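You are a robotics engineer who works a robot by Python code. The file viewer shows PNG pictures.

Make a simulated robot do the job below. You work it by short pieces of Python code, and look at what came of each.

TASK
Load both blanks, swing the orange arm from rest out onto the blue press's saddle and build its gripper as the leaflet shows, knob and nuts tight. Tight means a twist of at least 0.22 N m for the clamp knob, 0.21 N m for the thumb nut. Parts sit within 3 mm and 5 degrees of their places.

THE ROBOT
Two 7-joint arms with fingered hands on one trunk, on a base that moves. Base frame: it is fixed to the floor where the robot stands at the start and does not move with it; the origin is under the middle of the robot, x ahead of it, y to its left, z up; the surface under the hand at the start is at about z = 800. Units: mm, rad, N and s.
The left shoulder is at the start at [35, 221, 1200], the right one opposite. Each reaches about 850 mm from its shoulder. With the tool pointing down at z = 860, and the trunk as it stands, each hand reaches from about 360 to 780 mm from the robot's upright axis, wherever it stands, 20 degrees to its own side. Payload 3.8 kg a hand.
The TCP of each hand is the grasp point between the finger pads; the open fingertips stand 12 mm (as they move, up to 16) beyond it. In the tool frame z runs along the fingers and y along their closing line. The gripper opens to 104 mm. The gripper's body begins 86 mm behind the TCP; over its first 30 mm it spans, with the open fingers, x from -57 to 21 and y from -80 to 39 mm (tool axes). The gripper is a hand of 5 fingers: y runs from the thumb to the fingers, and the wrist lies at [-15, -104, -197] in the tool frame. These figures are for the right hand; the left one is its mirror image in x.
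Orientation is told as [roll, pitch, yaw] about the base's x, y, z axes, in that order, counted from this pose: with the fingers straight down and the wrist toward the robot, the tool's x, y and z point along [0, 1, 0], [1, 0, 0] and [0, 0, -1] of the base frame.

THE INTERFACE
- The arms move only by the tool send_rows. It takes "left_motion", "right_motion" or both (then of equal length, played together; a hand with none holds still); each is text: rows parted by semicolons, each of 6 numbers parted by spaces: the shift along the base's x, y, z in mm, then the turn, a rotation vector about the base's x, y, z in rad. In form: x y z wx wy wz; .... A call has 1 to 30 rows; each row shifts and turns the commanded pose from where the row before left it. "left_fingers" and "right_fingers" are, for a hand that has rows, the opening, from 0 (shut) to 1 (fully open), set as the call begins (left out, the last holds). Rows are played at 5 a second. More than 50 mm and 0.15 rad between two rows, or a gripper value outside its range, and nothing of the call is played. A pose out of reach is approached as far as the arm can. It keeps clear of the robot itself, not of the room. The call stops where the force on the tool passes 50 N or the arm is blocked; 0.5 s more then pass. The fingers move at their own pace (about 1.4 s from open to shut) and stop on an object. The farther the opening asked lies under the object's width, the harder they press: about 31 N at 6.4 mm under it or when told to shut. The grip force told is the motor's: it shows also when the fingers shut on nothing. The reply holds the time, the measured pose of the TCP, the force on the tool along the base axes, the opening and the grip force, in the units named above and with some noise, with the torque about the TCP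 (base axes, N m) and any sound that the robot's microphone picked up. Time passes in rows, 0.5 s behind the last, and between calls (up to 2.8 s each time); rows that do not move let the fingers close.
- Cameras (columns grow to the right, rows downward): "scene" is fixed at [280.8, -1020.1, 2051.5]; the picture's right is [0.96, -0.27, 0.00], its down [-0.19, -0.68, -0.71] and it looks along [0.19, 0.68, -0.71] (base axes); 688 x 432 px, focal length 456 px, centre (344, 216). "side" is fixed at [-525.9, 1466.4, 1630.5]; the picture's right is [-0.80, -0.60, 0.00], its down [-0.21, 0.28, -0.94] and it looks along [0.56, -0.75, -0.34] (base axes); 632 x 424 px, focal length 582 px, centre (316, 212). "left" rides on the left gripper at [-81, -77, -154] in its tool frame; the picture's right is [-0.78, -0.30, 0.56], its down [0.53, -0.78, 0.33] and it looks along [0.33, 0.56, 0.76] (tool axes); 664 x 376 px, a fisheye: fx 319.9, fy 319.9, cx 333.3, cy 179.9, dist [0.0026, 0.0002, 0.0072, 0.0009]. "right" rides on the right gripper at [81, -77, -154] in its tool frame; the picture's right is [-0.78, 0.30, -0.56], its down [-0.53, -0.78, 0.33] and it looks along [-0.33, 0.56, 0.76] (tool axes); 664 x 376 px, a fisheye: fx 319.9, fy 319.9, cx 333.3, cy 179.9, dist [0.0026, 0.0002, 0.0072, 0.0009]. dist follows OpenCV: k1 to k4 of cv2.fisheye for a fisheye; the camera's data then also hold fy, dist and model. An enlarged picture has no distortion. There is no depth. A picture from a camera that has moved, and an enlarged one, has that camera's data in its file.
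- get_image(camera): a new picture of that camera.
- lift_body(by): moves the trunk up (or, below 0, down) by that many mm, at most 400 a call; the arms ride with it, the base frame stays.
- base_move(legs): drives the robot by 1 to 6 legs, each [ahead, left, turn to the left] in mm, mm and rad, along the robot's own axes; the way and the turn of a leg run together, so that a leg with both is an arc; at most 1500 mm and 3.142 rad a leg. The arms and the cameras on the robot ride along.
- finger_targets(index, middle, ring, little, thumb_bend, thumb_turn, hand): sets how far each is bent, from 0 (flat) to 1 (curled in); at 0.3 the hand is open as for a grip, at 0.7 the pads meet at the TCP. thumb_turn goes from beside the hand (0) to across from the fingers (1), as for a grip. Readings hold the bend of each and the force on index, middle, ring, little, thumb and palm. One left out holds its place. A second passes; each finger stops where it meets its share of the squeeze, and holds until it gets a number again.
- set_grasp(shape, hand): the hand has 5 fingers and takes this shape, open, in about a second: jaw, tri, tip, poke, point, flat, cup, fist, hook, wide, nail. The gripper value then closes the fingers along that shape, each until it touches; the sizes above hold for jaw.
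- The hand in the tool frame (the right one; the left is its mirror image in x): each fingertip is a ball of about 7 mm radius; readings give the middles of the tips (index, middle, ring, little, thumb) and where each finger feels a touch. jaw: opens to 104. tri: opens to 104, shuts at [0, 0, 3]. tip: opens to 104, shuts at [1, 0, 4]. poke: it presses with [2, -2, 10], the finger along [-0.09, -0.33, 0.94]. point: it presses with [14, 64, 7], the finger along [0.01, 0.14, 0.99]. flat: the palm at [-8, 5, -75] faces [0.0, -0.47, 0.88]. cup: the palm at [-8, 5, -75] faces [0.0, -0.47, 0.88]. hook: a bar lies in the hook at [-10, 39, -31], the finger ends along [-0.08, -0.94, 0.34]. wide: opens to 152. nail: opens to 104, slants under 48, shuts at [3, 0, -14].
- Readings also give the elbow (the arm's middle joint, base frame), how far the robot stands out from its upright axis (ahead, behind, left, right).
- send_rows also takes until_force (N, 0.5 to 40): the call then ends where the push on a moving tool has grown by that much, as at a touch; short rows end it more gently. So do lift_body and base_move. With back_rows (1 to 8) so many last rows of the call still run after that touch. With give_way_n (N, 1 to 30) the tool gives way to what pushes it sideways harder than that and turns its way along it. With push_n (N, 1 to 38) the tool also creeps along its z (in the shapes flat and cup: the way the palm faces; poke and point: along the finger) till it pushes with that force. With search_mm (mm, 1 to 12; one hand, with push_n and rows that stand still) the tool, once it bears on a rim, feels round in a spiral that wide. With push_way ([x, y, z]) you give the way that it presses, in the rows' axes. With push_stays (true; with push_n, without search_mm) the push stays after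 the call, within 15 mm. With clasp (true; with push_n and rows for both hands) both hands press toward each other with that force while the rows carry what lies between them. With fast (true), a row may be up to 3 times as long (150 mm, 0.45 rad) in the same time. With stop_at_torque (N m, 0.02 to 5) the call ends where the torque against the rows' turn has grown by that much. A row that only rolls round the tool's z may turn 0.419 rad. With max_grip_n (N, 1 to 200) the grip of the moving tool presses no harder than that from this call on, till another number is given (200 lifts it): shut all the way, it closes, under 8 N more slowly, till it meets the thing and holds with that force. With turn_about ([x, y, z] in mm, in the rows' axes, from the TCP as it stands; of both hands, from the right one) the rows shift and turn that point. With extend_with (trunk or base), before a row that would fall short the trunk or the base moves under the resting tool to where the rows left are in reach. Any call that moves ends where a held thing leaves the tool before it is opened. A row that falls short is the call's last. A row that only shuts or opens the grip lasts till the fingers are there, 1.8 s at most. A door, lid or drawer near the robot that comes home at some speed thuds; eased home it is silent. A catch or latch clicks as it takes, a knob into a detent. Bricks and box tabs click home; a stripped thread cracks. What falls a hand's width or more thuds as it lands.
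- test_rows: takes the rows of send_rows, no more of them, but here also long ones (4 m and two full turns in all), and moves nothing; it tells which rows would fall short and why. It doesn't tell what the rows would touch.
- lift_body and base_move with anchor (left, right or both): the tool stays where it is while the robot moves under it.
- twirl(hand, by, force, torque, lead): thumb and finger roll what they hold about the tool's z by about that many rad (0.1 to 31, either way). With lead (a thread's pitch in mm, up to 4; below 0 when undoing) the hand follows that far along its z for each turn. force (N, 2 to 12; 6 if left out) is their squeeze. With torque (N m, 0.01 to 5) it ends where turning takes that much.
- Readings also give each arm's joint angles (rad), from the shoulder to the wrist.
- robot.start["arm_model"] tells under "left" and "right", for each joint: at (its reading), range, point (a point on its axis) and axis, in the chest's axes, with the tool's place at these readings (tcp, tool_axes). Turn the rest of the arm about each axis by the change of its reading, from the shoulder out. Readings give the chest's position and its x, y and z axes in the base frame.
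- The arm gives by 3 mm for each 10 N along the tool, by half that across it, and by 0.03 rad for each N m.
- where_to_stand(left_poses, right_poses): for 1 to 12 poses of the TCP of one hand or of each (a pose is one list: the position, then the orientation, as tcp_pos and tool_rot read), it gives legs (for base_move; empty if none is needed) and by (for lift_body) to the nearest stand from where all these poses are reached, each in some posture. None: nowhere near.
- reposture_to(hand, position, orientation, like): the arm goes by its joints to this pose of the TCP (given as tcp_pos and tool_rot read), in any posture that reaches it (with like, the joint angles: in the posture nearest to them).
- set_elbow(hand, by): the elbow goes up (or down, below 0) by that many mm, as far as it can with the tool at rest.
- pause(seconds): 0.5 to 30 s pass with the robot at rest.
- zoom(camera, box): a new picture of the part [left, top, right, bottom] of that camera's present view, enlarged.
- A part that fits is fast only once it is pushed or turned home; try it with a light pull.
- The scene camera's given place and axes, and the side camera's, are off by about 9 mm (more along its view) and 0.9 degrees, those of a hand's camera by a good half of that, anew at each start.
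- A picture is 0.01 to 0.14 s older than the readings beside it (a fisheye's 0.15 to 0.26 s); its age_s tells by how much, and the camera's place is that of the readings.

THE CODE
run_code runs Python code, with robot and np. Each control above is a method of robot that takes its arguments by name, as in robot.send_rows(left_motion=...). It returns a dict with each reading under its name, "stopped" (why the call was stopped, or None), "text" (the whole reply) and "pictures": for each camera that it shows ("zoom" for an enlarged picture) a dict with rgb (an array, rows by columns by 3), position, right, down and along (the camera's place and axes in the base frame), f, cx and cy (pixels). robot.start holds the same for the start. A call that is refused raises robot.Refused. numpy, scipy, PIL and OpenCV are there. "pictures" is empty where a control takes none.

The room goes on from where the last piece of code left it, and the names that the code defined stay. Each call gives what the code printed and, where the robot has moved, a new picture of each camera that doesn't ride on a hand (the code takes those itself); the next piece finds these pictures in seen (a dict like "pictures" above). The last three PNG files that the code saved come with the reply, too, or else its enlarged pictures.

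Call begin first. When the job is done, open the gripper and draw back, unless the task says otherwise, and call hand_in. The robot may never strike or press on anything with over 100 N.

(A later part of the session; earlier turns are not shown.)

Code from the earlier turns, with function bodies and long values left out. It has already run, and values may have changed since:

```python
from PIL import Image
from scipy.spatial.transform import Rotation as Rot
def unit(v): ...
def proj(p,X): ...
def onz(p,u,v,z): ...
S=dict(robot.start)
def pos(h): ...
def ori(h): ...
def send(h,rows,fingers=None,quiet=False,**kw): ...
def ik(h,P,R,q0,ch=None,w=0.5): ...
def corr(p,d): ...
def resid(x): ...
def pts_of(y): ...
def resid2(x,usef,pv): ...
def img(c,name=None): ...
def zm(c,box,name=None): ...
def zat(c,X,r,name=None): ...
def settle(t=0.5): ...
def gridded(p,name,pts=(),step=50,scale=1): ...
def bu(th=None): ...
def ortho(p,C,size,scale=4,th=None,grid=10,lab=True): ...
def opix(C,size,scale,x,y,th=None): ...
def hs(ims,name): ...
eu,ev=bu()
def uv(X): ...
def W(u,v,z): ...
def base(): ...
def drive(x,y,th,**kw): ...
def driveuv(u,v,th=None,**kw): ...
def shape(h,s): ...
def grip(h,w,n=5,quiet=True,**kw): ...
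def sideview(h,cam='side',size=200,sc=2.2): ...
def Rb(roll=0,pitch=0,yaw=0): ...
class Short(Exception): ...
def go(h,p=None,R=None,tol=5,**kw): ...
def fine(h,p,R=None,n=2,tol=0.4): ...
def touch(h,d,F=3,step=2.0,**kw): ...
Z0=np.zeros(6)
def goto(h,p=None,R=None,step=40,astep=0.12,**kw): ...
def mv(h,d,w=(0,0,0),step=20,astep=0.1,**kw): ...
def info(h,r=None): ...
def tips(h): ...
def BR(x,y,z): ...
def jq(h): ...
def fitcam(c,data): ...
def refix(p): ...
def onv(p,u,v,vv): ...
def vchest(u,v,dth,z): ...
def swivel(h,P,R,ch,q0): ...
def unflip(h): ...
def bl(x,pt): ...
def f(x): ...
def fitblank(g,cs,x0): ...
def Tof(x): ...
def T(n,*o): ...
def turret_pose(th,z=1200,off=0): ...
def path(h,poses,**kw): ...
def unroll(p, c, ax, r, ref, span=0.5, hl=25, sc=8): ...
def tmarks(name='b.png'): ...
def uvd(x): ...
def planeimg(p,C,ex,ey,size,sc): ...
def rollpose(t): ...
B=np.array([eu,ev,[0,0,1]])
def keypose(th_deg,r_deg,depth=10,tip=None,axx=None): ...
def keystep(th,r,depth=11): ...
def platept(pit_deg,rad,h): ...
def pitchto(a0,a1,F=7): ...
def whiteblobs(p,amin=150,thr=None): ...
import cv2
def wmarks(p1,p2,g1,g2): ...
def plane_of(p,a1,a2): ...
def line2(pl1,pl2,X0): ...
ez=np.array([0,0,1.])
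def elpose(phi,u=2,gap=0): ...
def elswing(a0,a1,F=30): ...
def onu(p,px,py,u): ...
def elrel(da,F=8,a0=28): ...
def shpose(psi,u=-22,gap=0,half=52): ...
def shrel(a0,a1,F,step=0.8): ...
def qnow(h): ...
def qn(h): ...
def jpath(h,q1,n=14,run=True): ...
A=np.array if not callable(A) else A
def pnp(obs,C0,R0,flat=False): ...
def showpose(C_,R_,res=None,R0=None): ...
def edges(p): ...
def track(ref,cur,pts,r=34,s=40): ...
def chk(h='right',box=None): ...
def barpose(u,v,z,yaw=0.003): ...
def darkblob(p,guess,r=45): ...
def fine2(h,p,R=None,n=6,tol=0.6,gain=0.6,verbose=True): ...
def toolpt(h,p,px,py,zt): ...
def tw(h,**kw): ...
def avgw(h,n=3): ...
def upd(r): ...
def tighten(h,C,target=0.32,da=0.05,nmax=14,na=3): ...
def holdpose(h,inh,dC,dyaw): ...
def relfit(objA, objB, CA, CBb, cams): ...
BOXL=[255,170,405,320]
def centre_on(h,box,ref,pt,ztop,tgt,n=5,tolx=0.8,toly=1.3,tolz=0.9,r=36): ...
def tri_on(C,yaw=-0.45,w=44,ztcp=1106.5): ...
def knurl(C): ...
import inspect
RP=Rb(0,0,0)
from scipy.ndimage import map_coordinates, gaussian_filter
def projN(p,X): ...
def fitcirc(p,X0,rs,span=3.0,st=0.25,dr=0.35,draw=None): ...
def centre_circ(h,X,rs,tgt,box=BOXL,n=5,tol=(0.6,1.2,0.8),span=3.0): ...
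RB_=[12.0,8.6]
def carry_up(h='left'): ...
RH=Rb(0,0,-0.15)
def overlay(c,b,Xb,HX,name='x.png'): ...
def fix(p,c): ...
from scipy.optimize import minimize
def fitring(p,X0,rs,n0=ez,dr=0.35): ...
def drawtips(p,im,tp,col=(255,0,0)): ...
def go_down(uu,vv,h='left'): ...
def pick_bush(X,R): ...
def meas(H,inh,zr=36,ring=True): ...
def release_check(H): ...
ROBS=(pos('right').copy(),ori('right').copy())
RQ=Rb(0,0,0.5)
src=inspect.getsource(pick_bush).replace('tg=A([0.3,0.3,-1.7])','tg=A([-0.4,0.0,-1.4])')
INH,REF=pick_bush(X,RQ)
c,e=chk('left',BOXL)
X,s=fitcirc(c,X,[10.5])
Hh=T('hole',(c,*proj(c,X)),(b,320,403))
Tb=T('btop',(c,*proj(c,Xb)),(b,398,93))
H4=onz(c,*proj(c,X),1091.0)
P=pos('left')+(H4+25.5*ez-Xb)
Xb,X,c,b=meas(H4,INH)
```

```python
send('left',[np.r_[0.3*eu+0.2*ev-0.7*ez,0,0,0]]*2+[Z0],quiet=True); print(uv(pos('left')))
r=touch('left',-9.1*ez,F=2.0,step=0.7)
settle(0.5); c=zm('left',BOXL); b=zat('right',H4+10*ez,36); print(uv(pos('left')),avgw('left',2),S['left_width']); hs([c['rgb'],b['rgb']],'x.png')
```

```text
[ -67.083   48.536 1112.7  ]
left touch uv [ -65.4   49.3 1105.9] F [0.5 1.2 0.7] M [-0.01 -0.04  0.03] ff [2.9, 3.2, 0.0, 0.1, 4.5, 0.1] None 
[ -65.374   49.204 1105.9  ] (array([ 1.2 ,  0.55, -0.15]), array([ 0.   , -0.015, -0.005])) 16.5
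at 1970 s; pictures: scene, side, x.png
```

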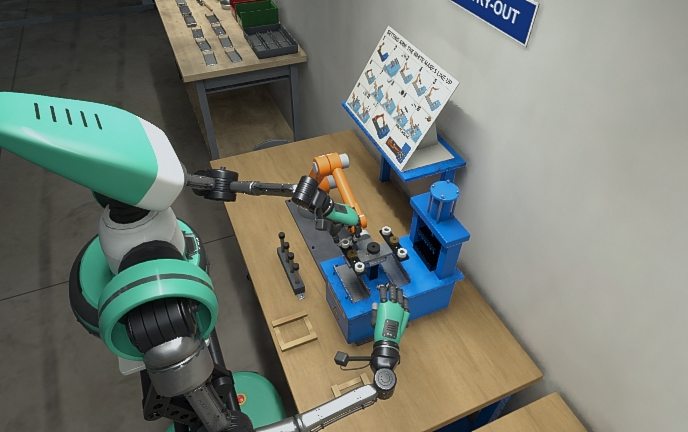

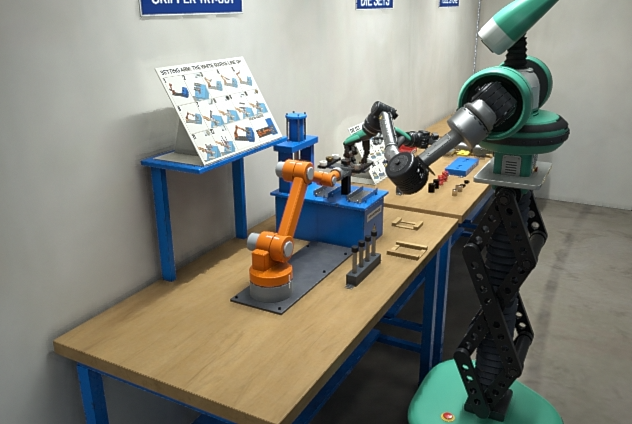

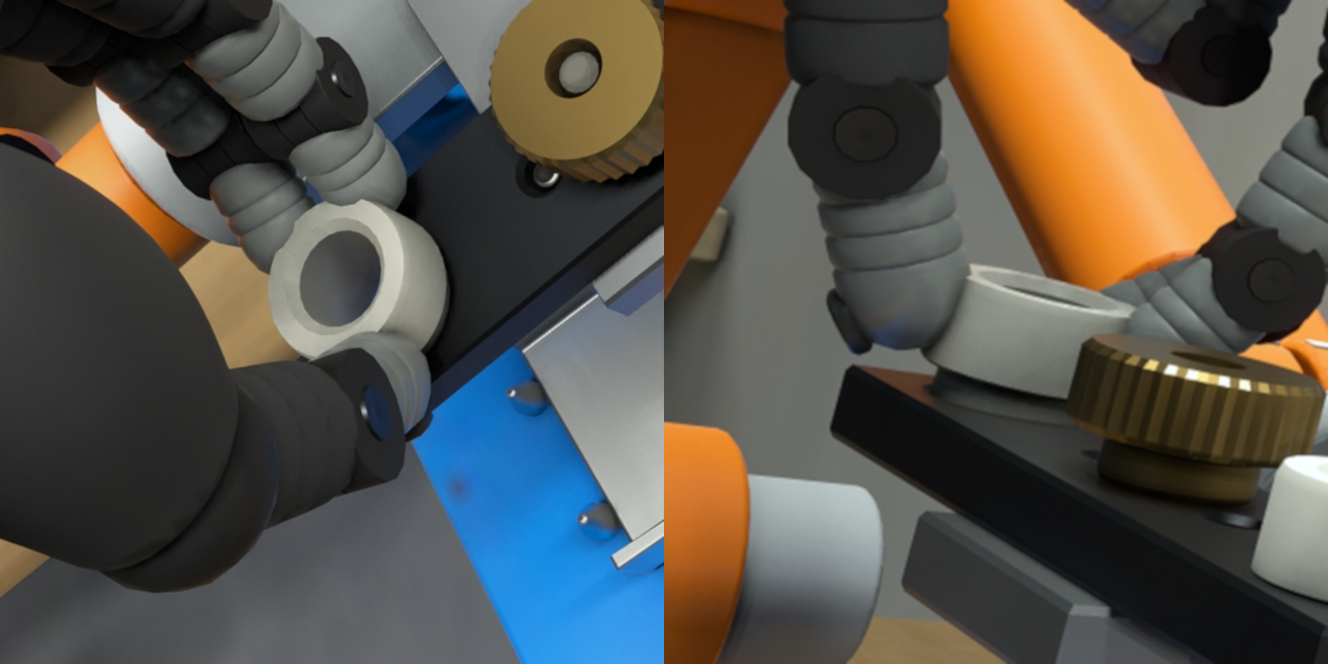

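```python
r=touch('left',-1.5*ez,F=2.0,step=0.7)
release_check(H4)
```

```text
left touch uv [ -67.    48.4 1104.7] F [1.4 0.9 0.2] M [-0.03  0.01  0.01] ff [3.2, 2.9, 0.1, 0.0, 4.5, 0.0] None 
left uv [ -67.7   48.5 1128.7] err [-0.3  0.2 -0.5] rpy [ 0.001 -0.002 -0.008] F [-0.1 -0.3  0. ] w 38.5  
[ -68.6   48.9 1103. ] [0.016 0.04  0.999] 12.911928252511384
at 1976 s; pictures: scene, side, x.png
```

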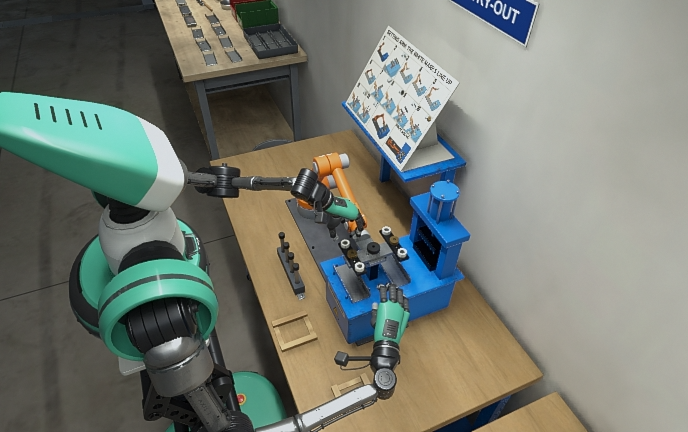

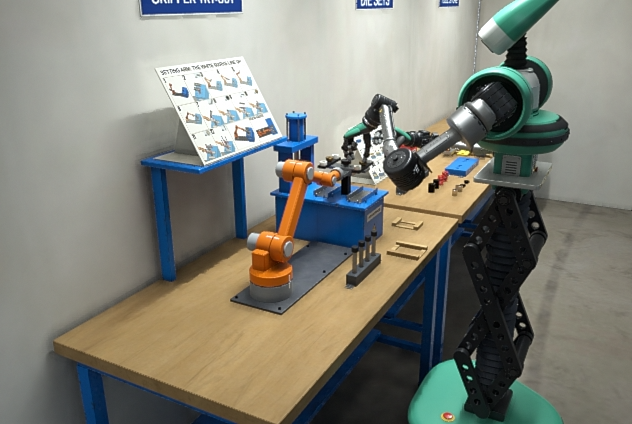

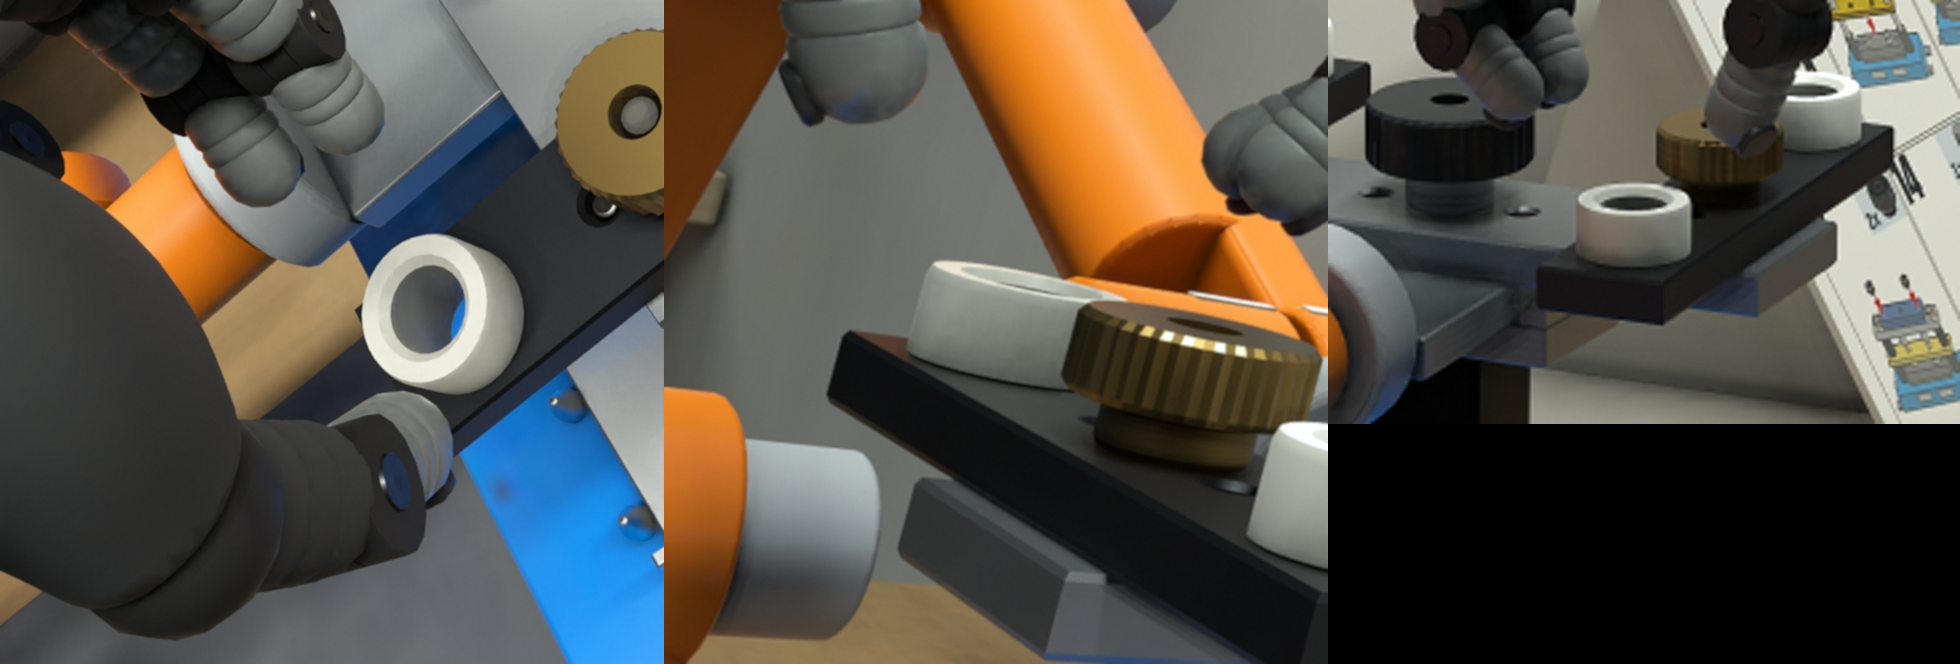

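```python
go_down(-190,330)
go('left',W(-186,318,960),RP,step=15); settle(0.7)
q1=zm('left',[240,110,480,350],'a.png')
s1=zat('side',W(-186,270,870),75,'b.png')
```

```text
left uv [ -66.7   48.9 1156. ] err [1.  0.4 1. ] rpy [ 0.004  0.007 -0.006] F [ 0.1  0.3 -0.3] w 38.5  
left uv [ -58.7   50.4 1159.8] err [ 1.2  0.6 -0.2] rpy [-0.005 -0.008  0.142] F [-0.5  0.4  0.5] w 38.5  
left uv [-150.9  109.2 1138.6] err [-0.8 -0.9 -1.4] rpy [0.    0.004 0.139] F [-0.9 -0.7  0.6] w 38.5  
left uv [-181.9  185.3 1045.2] err [-1.9  0.   0.2] rpy [0.    0.004 0.138] F [-0.1  0.1 -0.1] w 38.5  
left uv [-188.9  329.   997.9] err [ 1.2 -0.9 -2.1] rpy [ 0.004 -0.008  0.136] F [0.2 0.7 0.3] w 38.5  
left uv [-186.2  320.3  961.7] err [-0.5  2.3  1.7] rpy [-0.002  0.006  0.146] F [-0.5  0.2 -0.1] w 38.5
at 1984 s; pictures: scene, side, a.png, b.png
```

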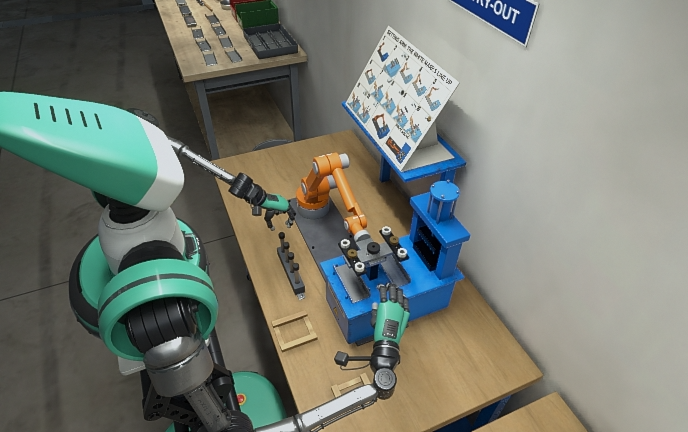

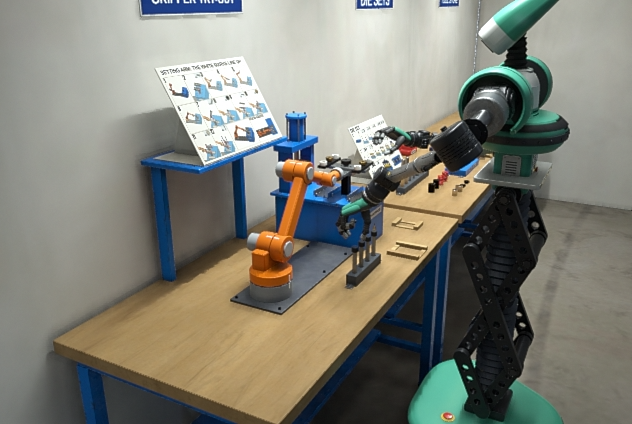

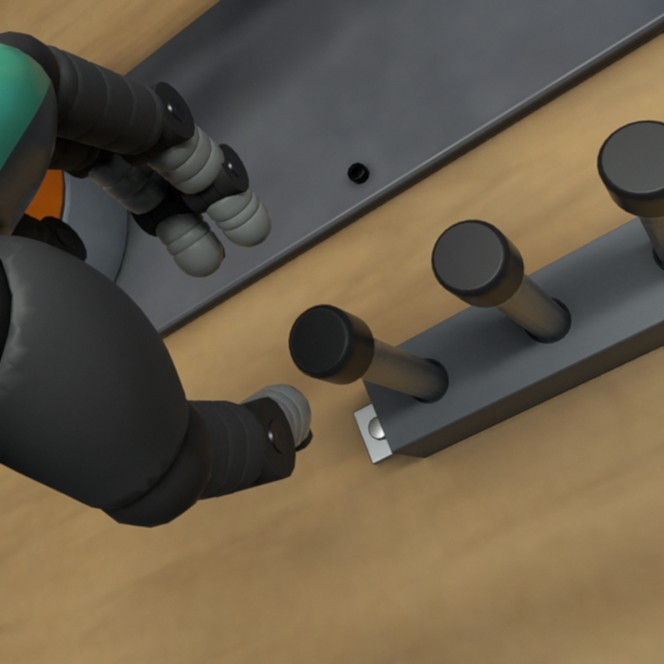

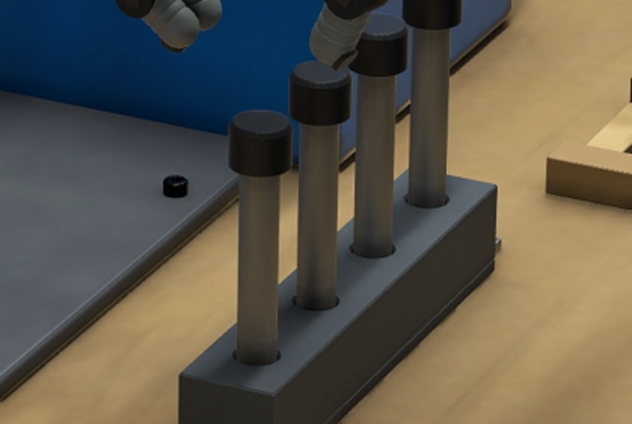

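```python
go('left',W(-150,250,965),RP,step=15); settle(0.7)
q2=zm('left',[230,136,470,376],'a.png')
for pt in [(320,342),(467,257),(644,158)]: print(uv(onz(q1,*pt,922)).round(1), proj(q2,onz(q1,*pt,922)))
```

```text
left uv [-151.   249.2  965.1] err [-0.9 -0.9  0.1] rpy [-0.005 -0.002  0.137] F [-0.3  0.4  0.7] w 38.5  
[-186.4  319.   922. ] [207.315 472.624]
[-185.6  269.4  922. ] [335.034 406.954]
[-185.5  218.7  922. ] [487.527 331.909]
at 1987 s; pictures: scene, side, a.png
```

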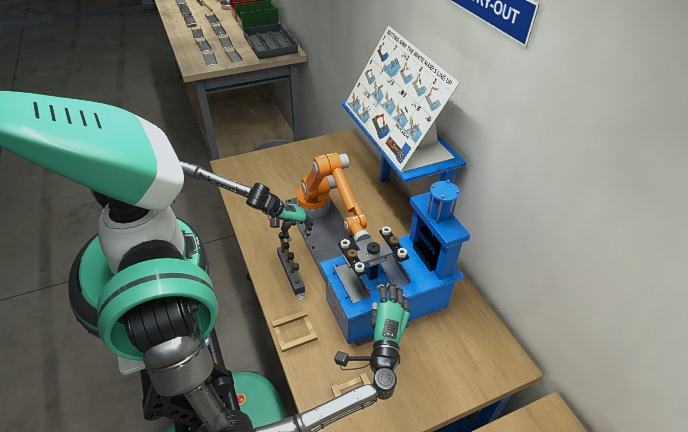

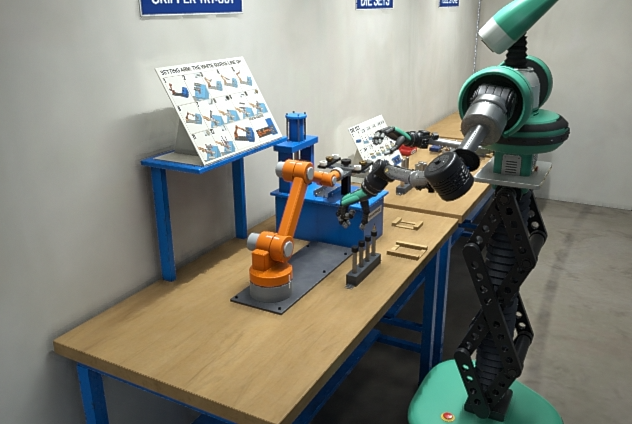

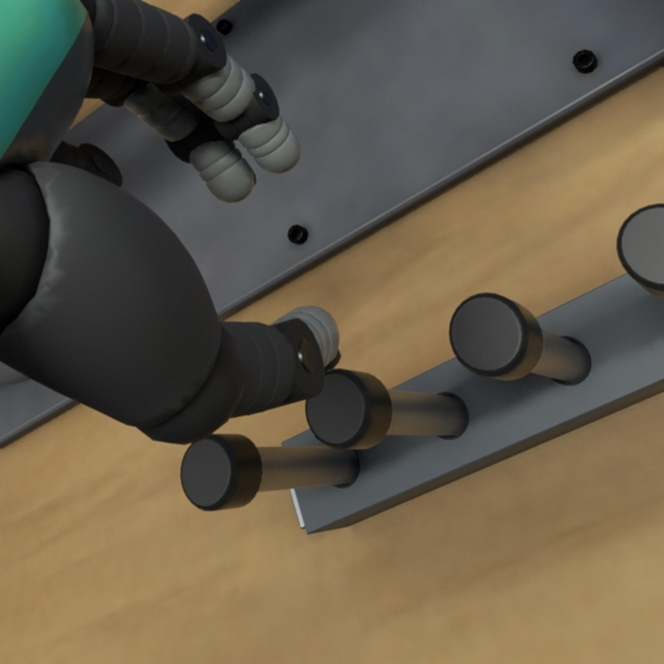

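```python
PINS=[onz(q1,320,342,922),onz(q1,467,257,922),onz(q1,644,158,922),onz(q2,660,245,922)]
print([uv(x).round(1) for x in PINS])
for r in [8,8.5,9,9.5,10,10.5]:
    X,s=fitcirc(q2,PINS[2],[r],span=2); print(r,uv(X).round(1),round(s,2))
print(np.linalg.norm(onz(q2,487,293,922)-onz(q2,488,376,922)))
go('left',PINS[0]+25*ez,RP,step=15); grip('left',34,n=3,max_grip_n=9); settle(0.7)
p=zm('left',BOXL); im=p['rgb'].copy(); X,s=fitcirc(p,PINS[0],[9],draw=im); print(uv(X),s); Image.fromarray(im).save('a.png')
```

```text
[array([-186.4,  319. ,  922. ]), array([-185.6,  269.4,  922. ]), array([-185.5,  218.7,  922. ]), array([-185. ,  169.7,  922. ])]
8 [-183.8  216.4  922. ] 5.28
8.5 [-183.7  217.4  922. ] 5.52
9 [-184.3  220.2  922. ] 6.21
9.5 [-185.4  219.1  922. ] 8.09
10 [-184.9  219.3  922. ] 9.89
10.5 [-185.4  219.1  922. ] 8.26
21.45788194790479
left uv [-186.1  320.1  946.2] err [ 0.2  1.1 -0.8] rpy [0.007 0.004 0.136] F [-0.3  0.3  0.2] w 38.5  
[-184.299  319.753  922.   ] 6.858897667146664
at 1990 s; pictures: scene, side, a.png
```

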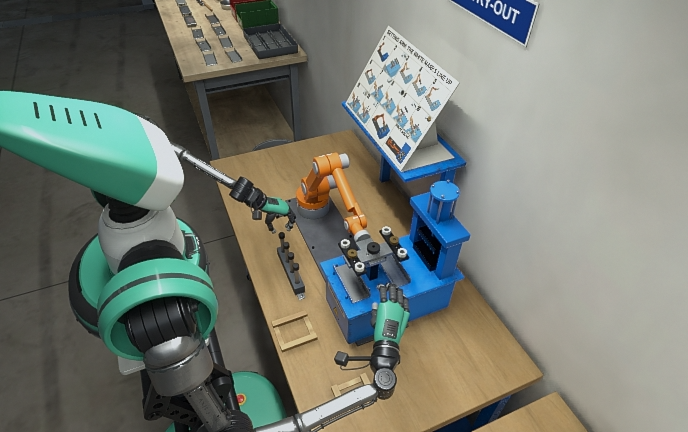

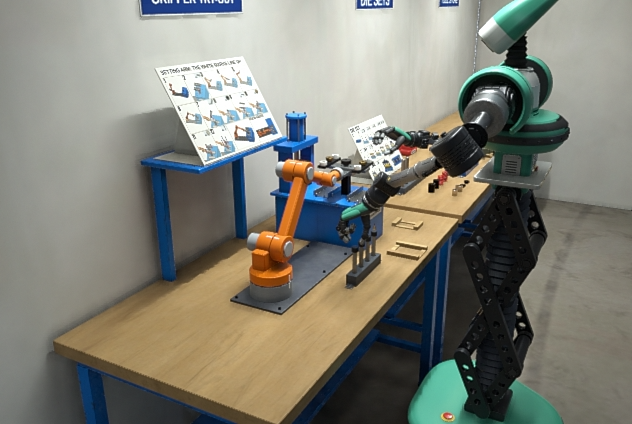

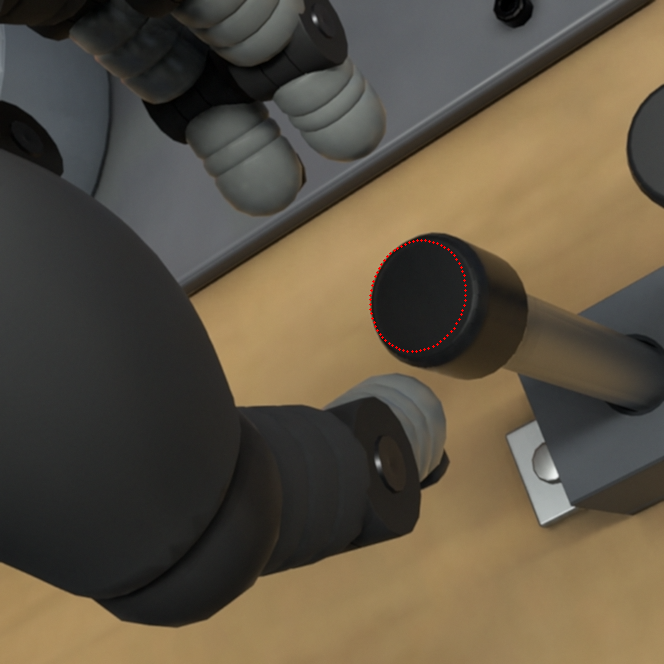

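```python
RPIN=[10.8]
def grip_pin(X0,R,F=10):
    X=X0.copy(); X[2]=920.8
    settle(0.5); p=zm('left',BOXL); X,s=fitcirc(p,X,RPIN); print('pin',uv(X).round(1),round(s,1))
    tg=A([-0.2,0.0,-3.2]); P=X-R@tg
    go('left',P+14*ez,R,step=6)
    touch('left',P-pos('left'),F=3,step=2.5)
    p,X=centre_circ('left',X,RPIN,tg,n=4,tol=(0.9,1.3,1.2))
    im=p['rgb'].copy(); fitcirc(p,X,RPIN,draw=im)
    grip('left',0,n=10,max_grip_n=F); settle(0.5)
    print(S['left_width'],S['left_finger forces'],avgw('left',2)); tips('left')
    p=zm('left',BOXL); X,s=fitcirc(p,X,RPIN); inh=ori('left').T@(X-pos('left')); print('in tool',inh.round(2),round(s,1))
    go('left',pos('left')+12*ez,step=3); print(avgw('left',3),S['left_width'],S['left_finger forces'])
    c=zm('left',BOXL); s1=zat('side',pos('left')-45*ez,70); hs([im,c['rgb'],s1['rgb']],'x.png')
    return inh,c
INH,REF=grip_pin(PINS[0],RP)
```

```text
pin [-185.2  318.6  920.8] 11.8
left uv [-184.5  318.6  933.3] err [ 0.8 -0.2  1.7] rpy [ 0.002 -0.004  0.145] F [-0.5 -0.8  0.8] w 35.6  
left touch uv [-185.6  319.   918.8] F [ 0.7 -0.1 -0.6] M [0. 0. 0.] ff [0.1, 0.0, 0.1, 0.1, 0.1, 0.1] None 
  centre 0 [-183.8  319.7  920.8] 10.8 [1.06 1.83 1.21]
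  centre 1 [-184.5  320.3  920.8] 11.2 [1.43 0.02 0.  ]
  centre 2 [-184.7  319.   920.8] 11.6 [-1.21 -2.28 -1.01]
  centre 3 [-184.6  319.5  920.8] 11.7 [-0.05  0.82  0.3 ]
15.6 [4.4, 1.5, 0.0, 0.2, 5.4, 0.0] (array([-0.6, -0.2,  0.3]), array([0.005, 0.005, 0.005]))
  tips [[-9.7, 14.9, 3.8], [8.8, 10.9, 3.0], [25.4, -4.5, -64.4], [37.3, -5.6, -69.9], [0.9, -16.3, 2.6]] touch [[-8.8, 11.1, 3.6], [4.7, 8.2, 3.5], None, None, [-1.0, -10.2, 3.3]]
in tool [-2.55  2.   -2.9 ] 8.9
left uv [-186.   319.4  930.2] err [-0.5 -0.6  0.3] rpy [ 0.003 -0.004  0.145] F [-0.4  0.6 -0.5] w 14.3  
(array([-0.1  ,  0.067, -0.867]), array([ 0.013, -0.007, -0.023])) 14.2 [6.5, 2.1, 0.1, 0.0, 8.1, 0.0]
at 2005 s; pictures: scene, side, x.png
```

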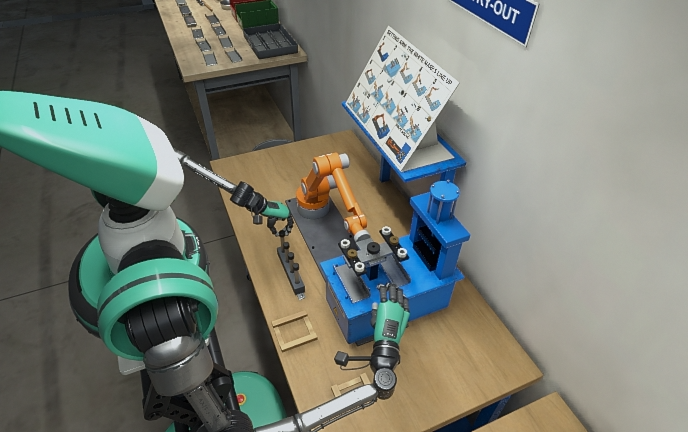

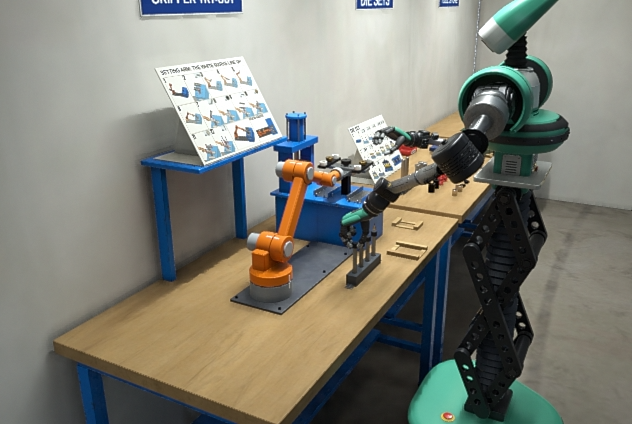

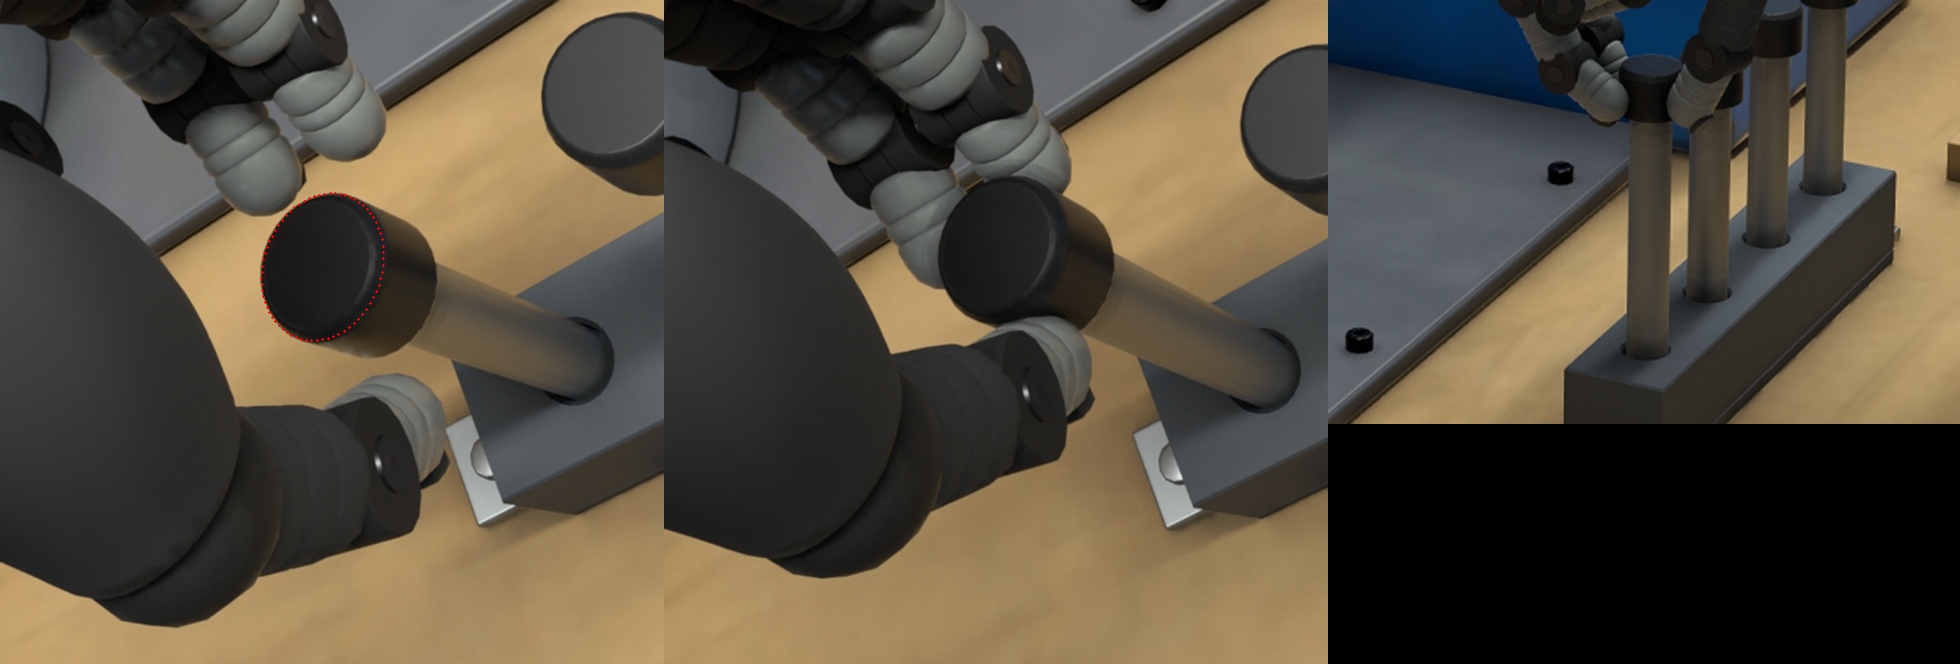

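```python
HP=[(335,255),(300,215)]
r=touch('left',45*ez,F=4,step=3); settle(0.5)
c,e=chk('left',BOXL); 
c2=zm('left',[270,150,470,350]); s1=zat('side',pos('left')-60*ez,75); hs([c2['rgb'],s1['rgb']],'x.png'); print(avgw('left',3))
```

```text
left touch uv [-184.9  318.7  972.6] F [-0.1 -0.4 -0.6] M [-0.03  0.02  0.02] ff [6.9, 1.9, 0.0, 0.1, 7.9, 0.0] None 
   shift [(8, -11, 0.74), (0, 4, 0.9)] ff [6.9, 2.0, 0.0, 0.0, 7.8, 0.1] w 13.0
(array([-0.233, -0.2  , -0.4  ]), array([0.01 , 0.01 , 0.013]))
at 2010 s; pictures: scene, side, x.png
```

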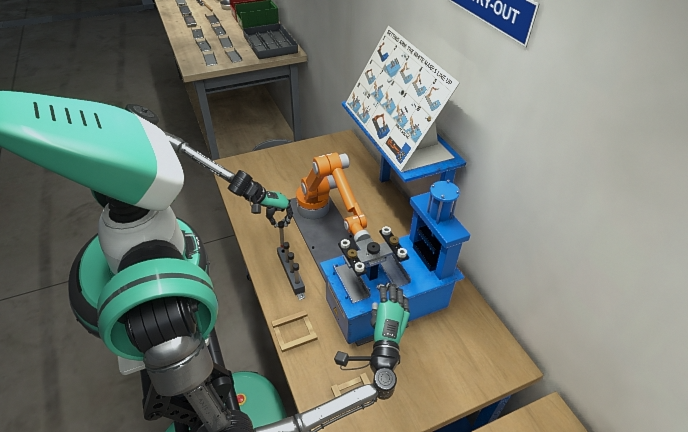

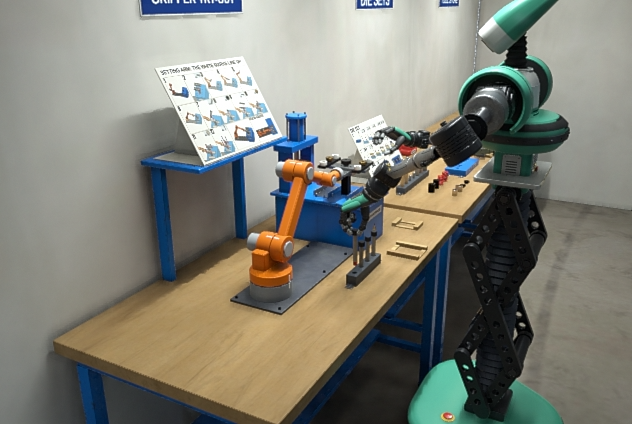

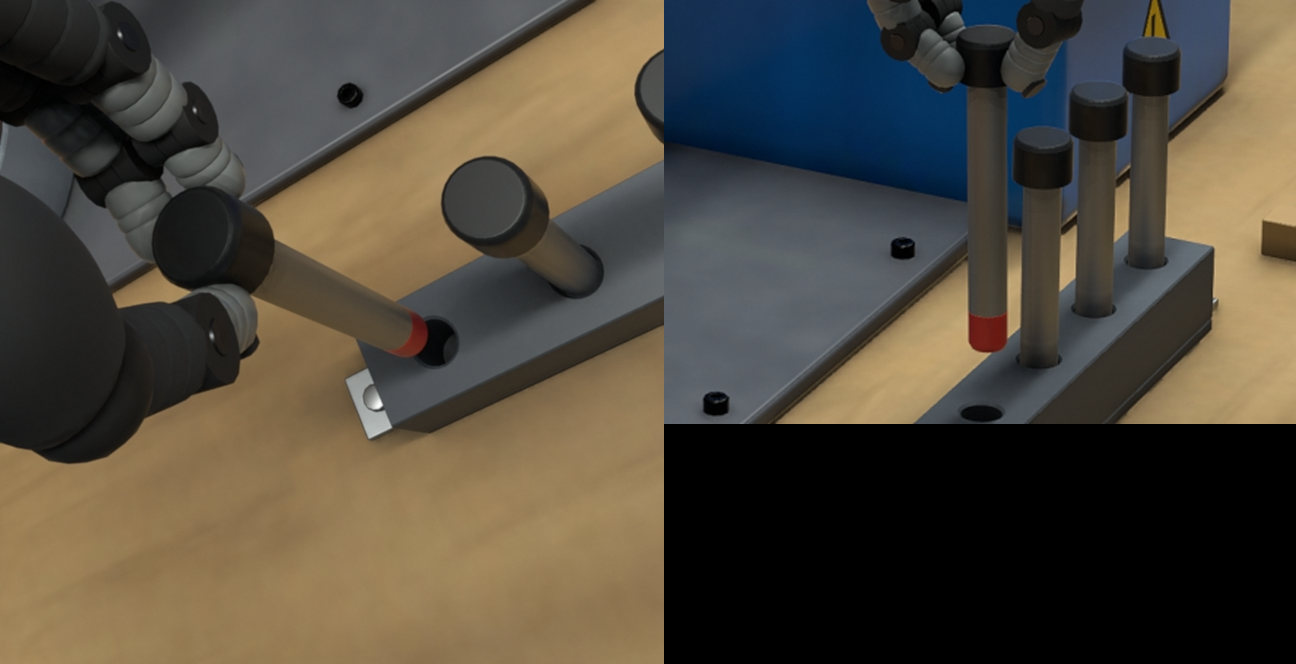

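```python
Hd=T('head',(c2,196,237),(s1,323,39)); Tp=T('tip',(c2,407,335),(s1,324,343))
d=Tp-Hd; print('len',np.linalg.norm(d),(B@d).round(1),'in tool head',(ori('left').T@(Hd-pos('left'))).round(1),'tip',(ori('left').T@(Tp-pos('left'))).round(1))
def carry_pin():
    p=uv(pos('left'))
    go('left',W(p[0],p[1],1065),RP,step=10)
    go('left',W(-165,200,1085),RP,step=12)
    go('left',W(-140,150,1150),RP,step=12)
    go('left',W(-120,90,1245),RP,step=12)
    settle(0.5); return chk('left',BOXL)
REF=c; HP=[(335,250),(300,215),(520,320)]
c,e=carry_pin()
c2=zm('left',[270,150,470,350]); b=zat('right',pos('left')-60*ez,80); hs([c2['rgb'],b['rgb']],'x.png')
```

```text
head [-184.7  314.5  976.8] [0.4, 0.4]
tip [-187.9  316.8  861.7] [0.1, 0.1]
len 115.16814161216249 [  -3.2    2.3 -115.1] in tool head [-4.1  0.4 -4.4] tip [ -2.1  -3.3 110.7]
left uv [-184.8  319.9 1067.2] err [0.1 1.3 2.2] rpy [-0.004 -0.005  0.136] F [-0.4  0.1 -0.1] w 13.0  
left uv [-167.1  200.  1084.1] err [-2.1 -0.3 -0.9] rpy [-0.001  0.005  0.139] F [0.2 0.7 0.2] w 15.1  
left uv [-137.9  148.3 1149.2] err [ 2.4 -1.4 -0.8] rpy [0.    0.005 0.136] F [ 0.7  1.1 -1.1] w 14.8  
left uv [-121.    91.4 1247.9] err [-1.2  1.2  2.9] rpy [-0.002 -0.002  0.147] F [ 0.4  0.1 -0.5] w 14.9  
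   shift [(6, -10, 0.44), (-1, 0, 0.96), (-34, -19, 0.85)] ff [7.2, 1.5, 0.1, 0.1, 7.5, 0.1] w 14.7
at 2021 s; pictures: scene, side, x.png
```

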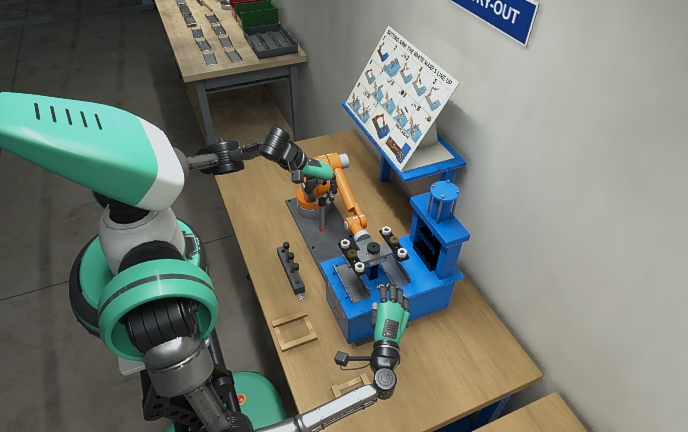

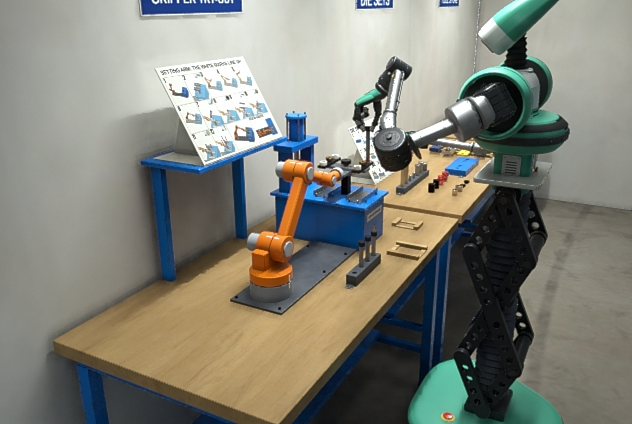

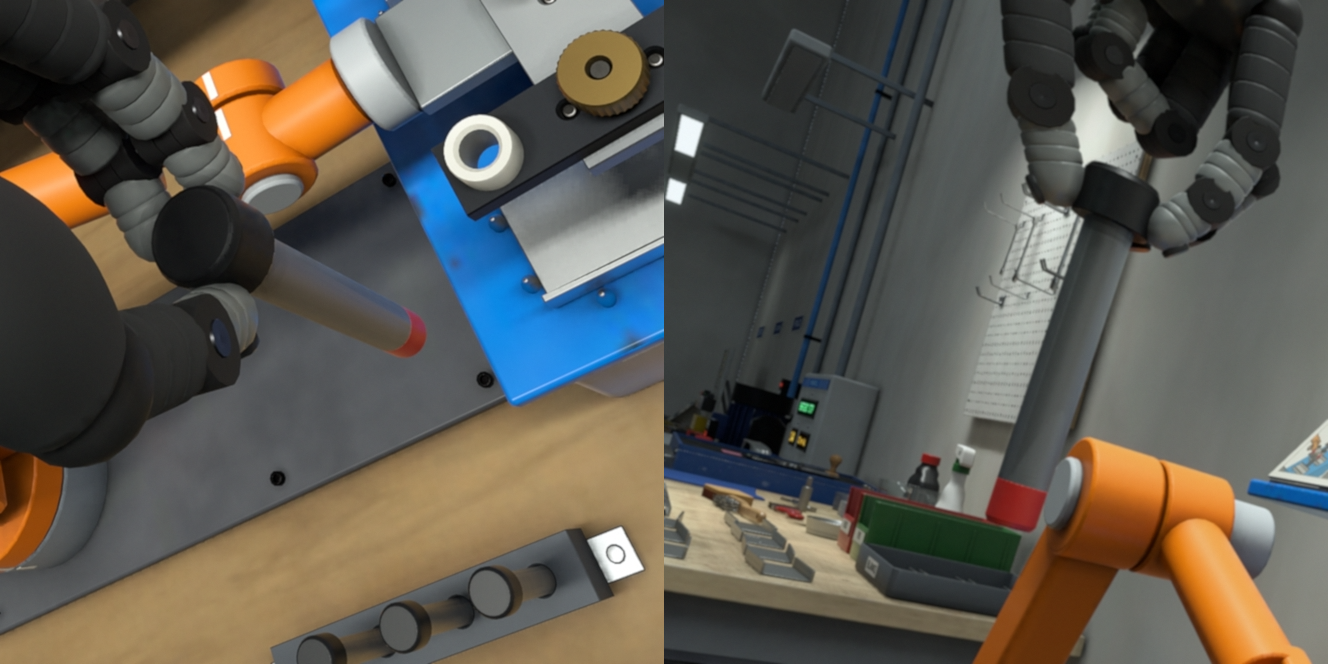

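```python
BOXP=[270,150,470,350]
BT=[W(66.3,49,1103),W(66.5,-45,1104),W(-65.5,-46.8,1104),W(-68,48.7,1103)]
TIPH=A([-2.1,-3.3,110.7]); HDH=A([-4.1,0.4,-4.4])
def Rplumb(R,tip,hd):
    a=unit(R@(tip-hd)); ax=np.cross(a,-ez); return Rot.from_rotvec(unit(ax)*np.arcsin(np.linalg.norm(ax))).as_matrix()@R
RV=Rplumb(RH,TIPH,HDH)
go('left',W(-40,55,1248),RH,step=12)
go('left',BT[0]+22*ez-RV@TIPH,RV,step=12); settle(0.7)
c2=zm('left',BOXP); b=zat('right',BT[0]+62*ez,85); hs([c2['rgb'],b['rgb']],'x.png')
c3=zat('left',BT[0]+10*ez,28); b3=zat('right',BT[0]+10*ez,28); hs([c3['rgb'],b3['rgb']],'a.png')
```

```text
left uv [ -40.3   55.5 1246.9] err [-0.3  0.4 -1.1] rpy [-0.006  0.003 -0.007] F [ 0.   0.2 -1. ] w 14.7  
left uv [  67.1   53.1 1237. ] err [0.4 0.1 1.3] rpy [-0.015 -0.036 -0.014] F [-0.3 -0.8 -0.8] w 14.7
at 2027 s; pictures: scene, side, x.png, a.png
```

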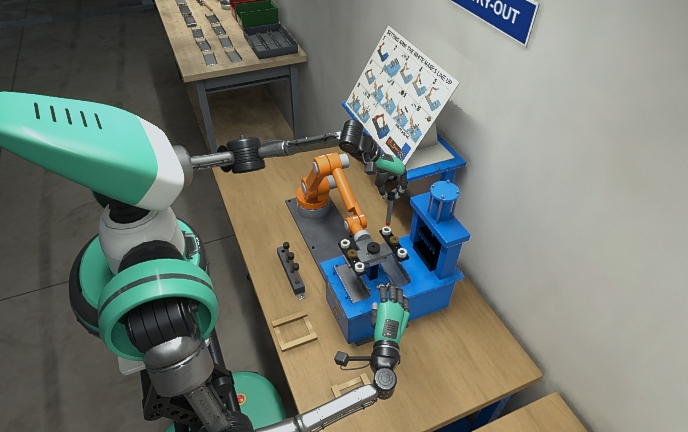

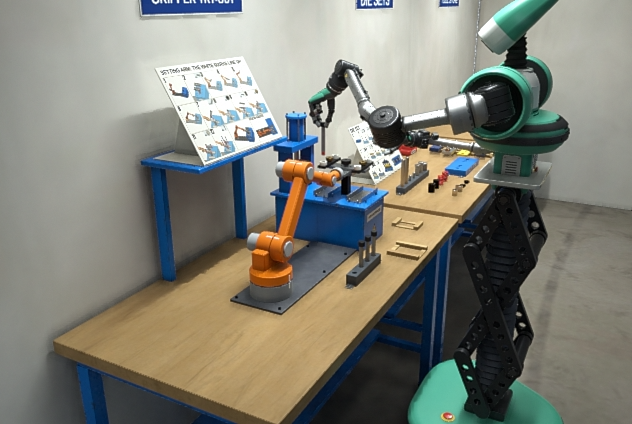

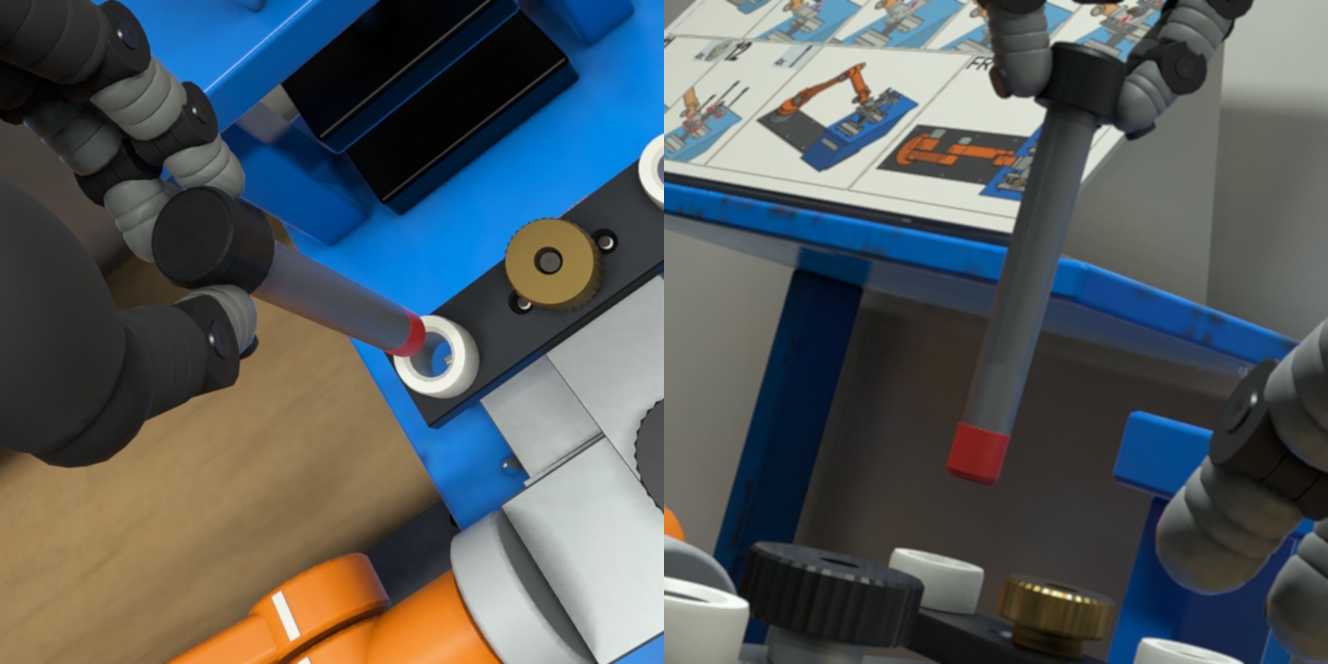

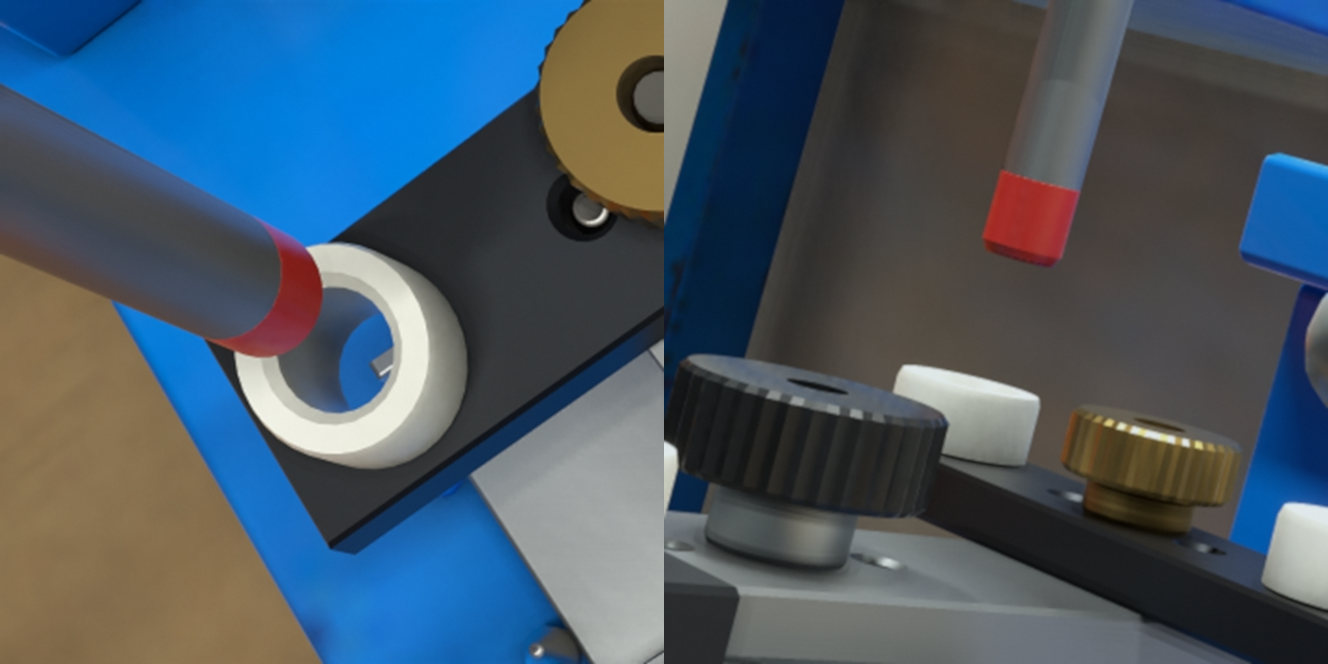

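```python
def redmask(p):
    r=p['rgb'].astype(float); m=(r[...,0]>1.9*r[...,1])&(r[...,0]>1.7*r[...,2])&(r[...,0]>60)&(r[...,2]>0.7*r[...,1])
    return gaussian_filter(m.astype(float),1.0)
TH_=np.linspace(0,2*np.pi,40,endpoint=False)
def circ(C,n,r):
    a=unit(np.cross(n,eu)); b=np.cross(n,a); return C+r*(np.cos(TH_)[:,None]*a+np.sin(TH_)[:,None]*b)
def tipmask(p,Tp,n,r=7.0,hh=13.0):
    m=np.zeros(p['rgb'].shape[:2],np.uint8)
    def hull(P,val): cv2.fillConvexPoly(m,cv2.convexHull((projN(p,P)*16).astype(np.int32)),val,cv2.LINE_AA,4)
    hull(np.vstack([circ(Tp,n,r-1.3),circ(Tp+1.5*n,n,r),circ(Tp+hh*n,n,r)]),255)
    hull(np.vstack([circ(Tp+hh*n,n,r),circ(Tp+50*n,n,r)]),0)
    return m/255.
def fittip(ps,T0,n,r=7.0,hh=13.0):
    ms=[]
    for p in ps:
        m=redmask(p); q=projN(p,(T0+6*n)[None])[0]; s=p['f']/np.linalg.norm(T0-p['position']); yy,xx=np.mgrid[:m.shape[0],:m.shape[1]]
        ms.append(m*((xx-q[0])**2+(yy-q[1])**2<(18*s)**2))
    def f(x):
        e=0
        for p,m in zip(ps,ms):
            t=tipmask(p,T0+x,n,r,hh); e+=np.abs(t-m).sum()/max(m.sum(),1)
        return e
    x=np.zeros(3)
    for sc in (3,1):
        res=minimize(f,x,method='Nelder-Mead',options=dict(initial_simplex=np.vstack([x,x+sc*np.eye(3)]),xatol=0.05,fatol=0.002)); x=res.x
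    return T0+x,res.fun
T0=pos('left')+ori('left')@TIPH
for r_,h_ in [(7,13),(6.5,13),(7,12),(6.75,12.5),(7,14)]:
    Tp,e=fittip([c3,b3],T0,ez,r_,h_); print(r_,h_,uv(Tp).round(2),round(e,3))
Xb,s=fitcirc(c3,BT[0],RB_); print('bush',uv(Xb).round(1),s); Bq=T('bush',(c3,*proj(c3,Xb)),(b3,304,381))
Hd=T('head',(c2,196,237),(b,425,52)); T('tip',(c2,407,335),(b,308,478))
```

```text
7 13 [  67.24   49.77 1126.7 ] 0.313
6.5 13 [  66.79   49.51 1126.62] 0.236
7 12 [  67.16   49.71 1127.68] 0.403
6.75 12.5 [  66.97   49.55 1127.15] 0.297
7 14 [  67.27   49.96 1125.91] 0.338
bush [  66.5   52.  1103. ] 11.633386805313773
bush [  66.2   52.3 1102.8] [0.5, 0.5]
head [  65.2   48.  1244.3] [0.2, 0.2]
tip [  66.9   49.3 1126.2] [0.1, 0.1]
at 2027 s; pictures: none, as the robot has not moved
```

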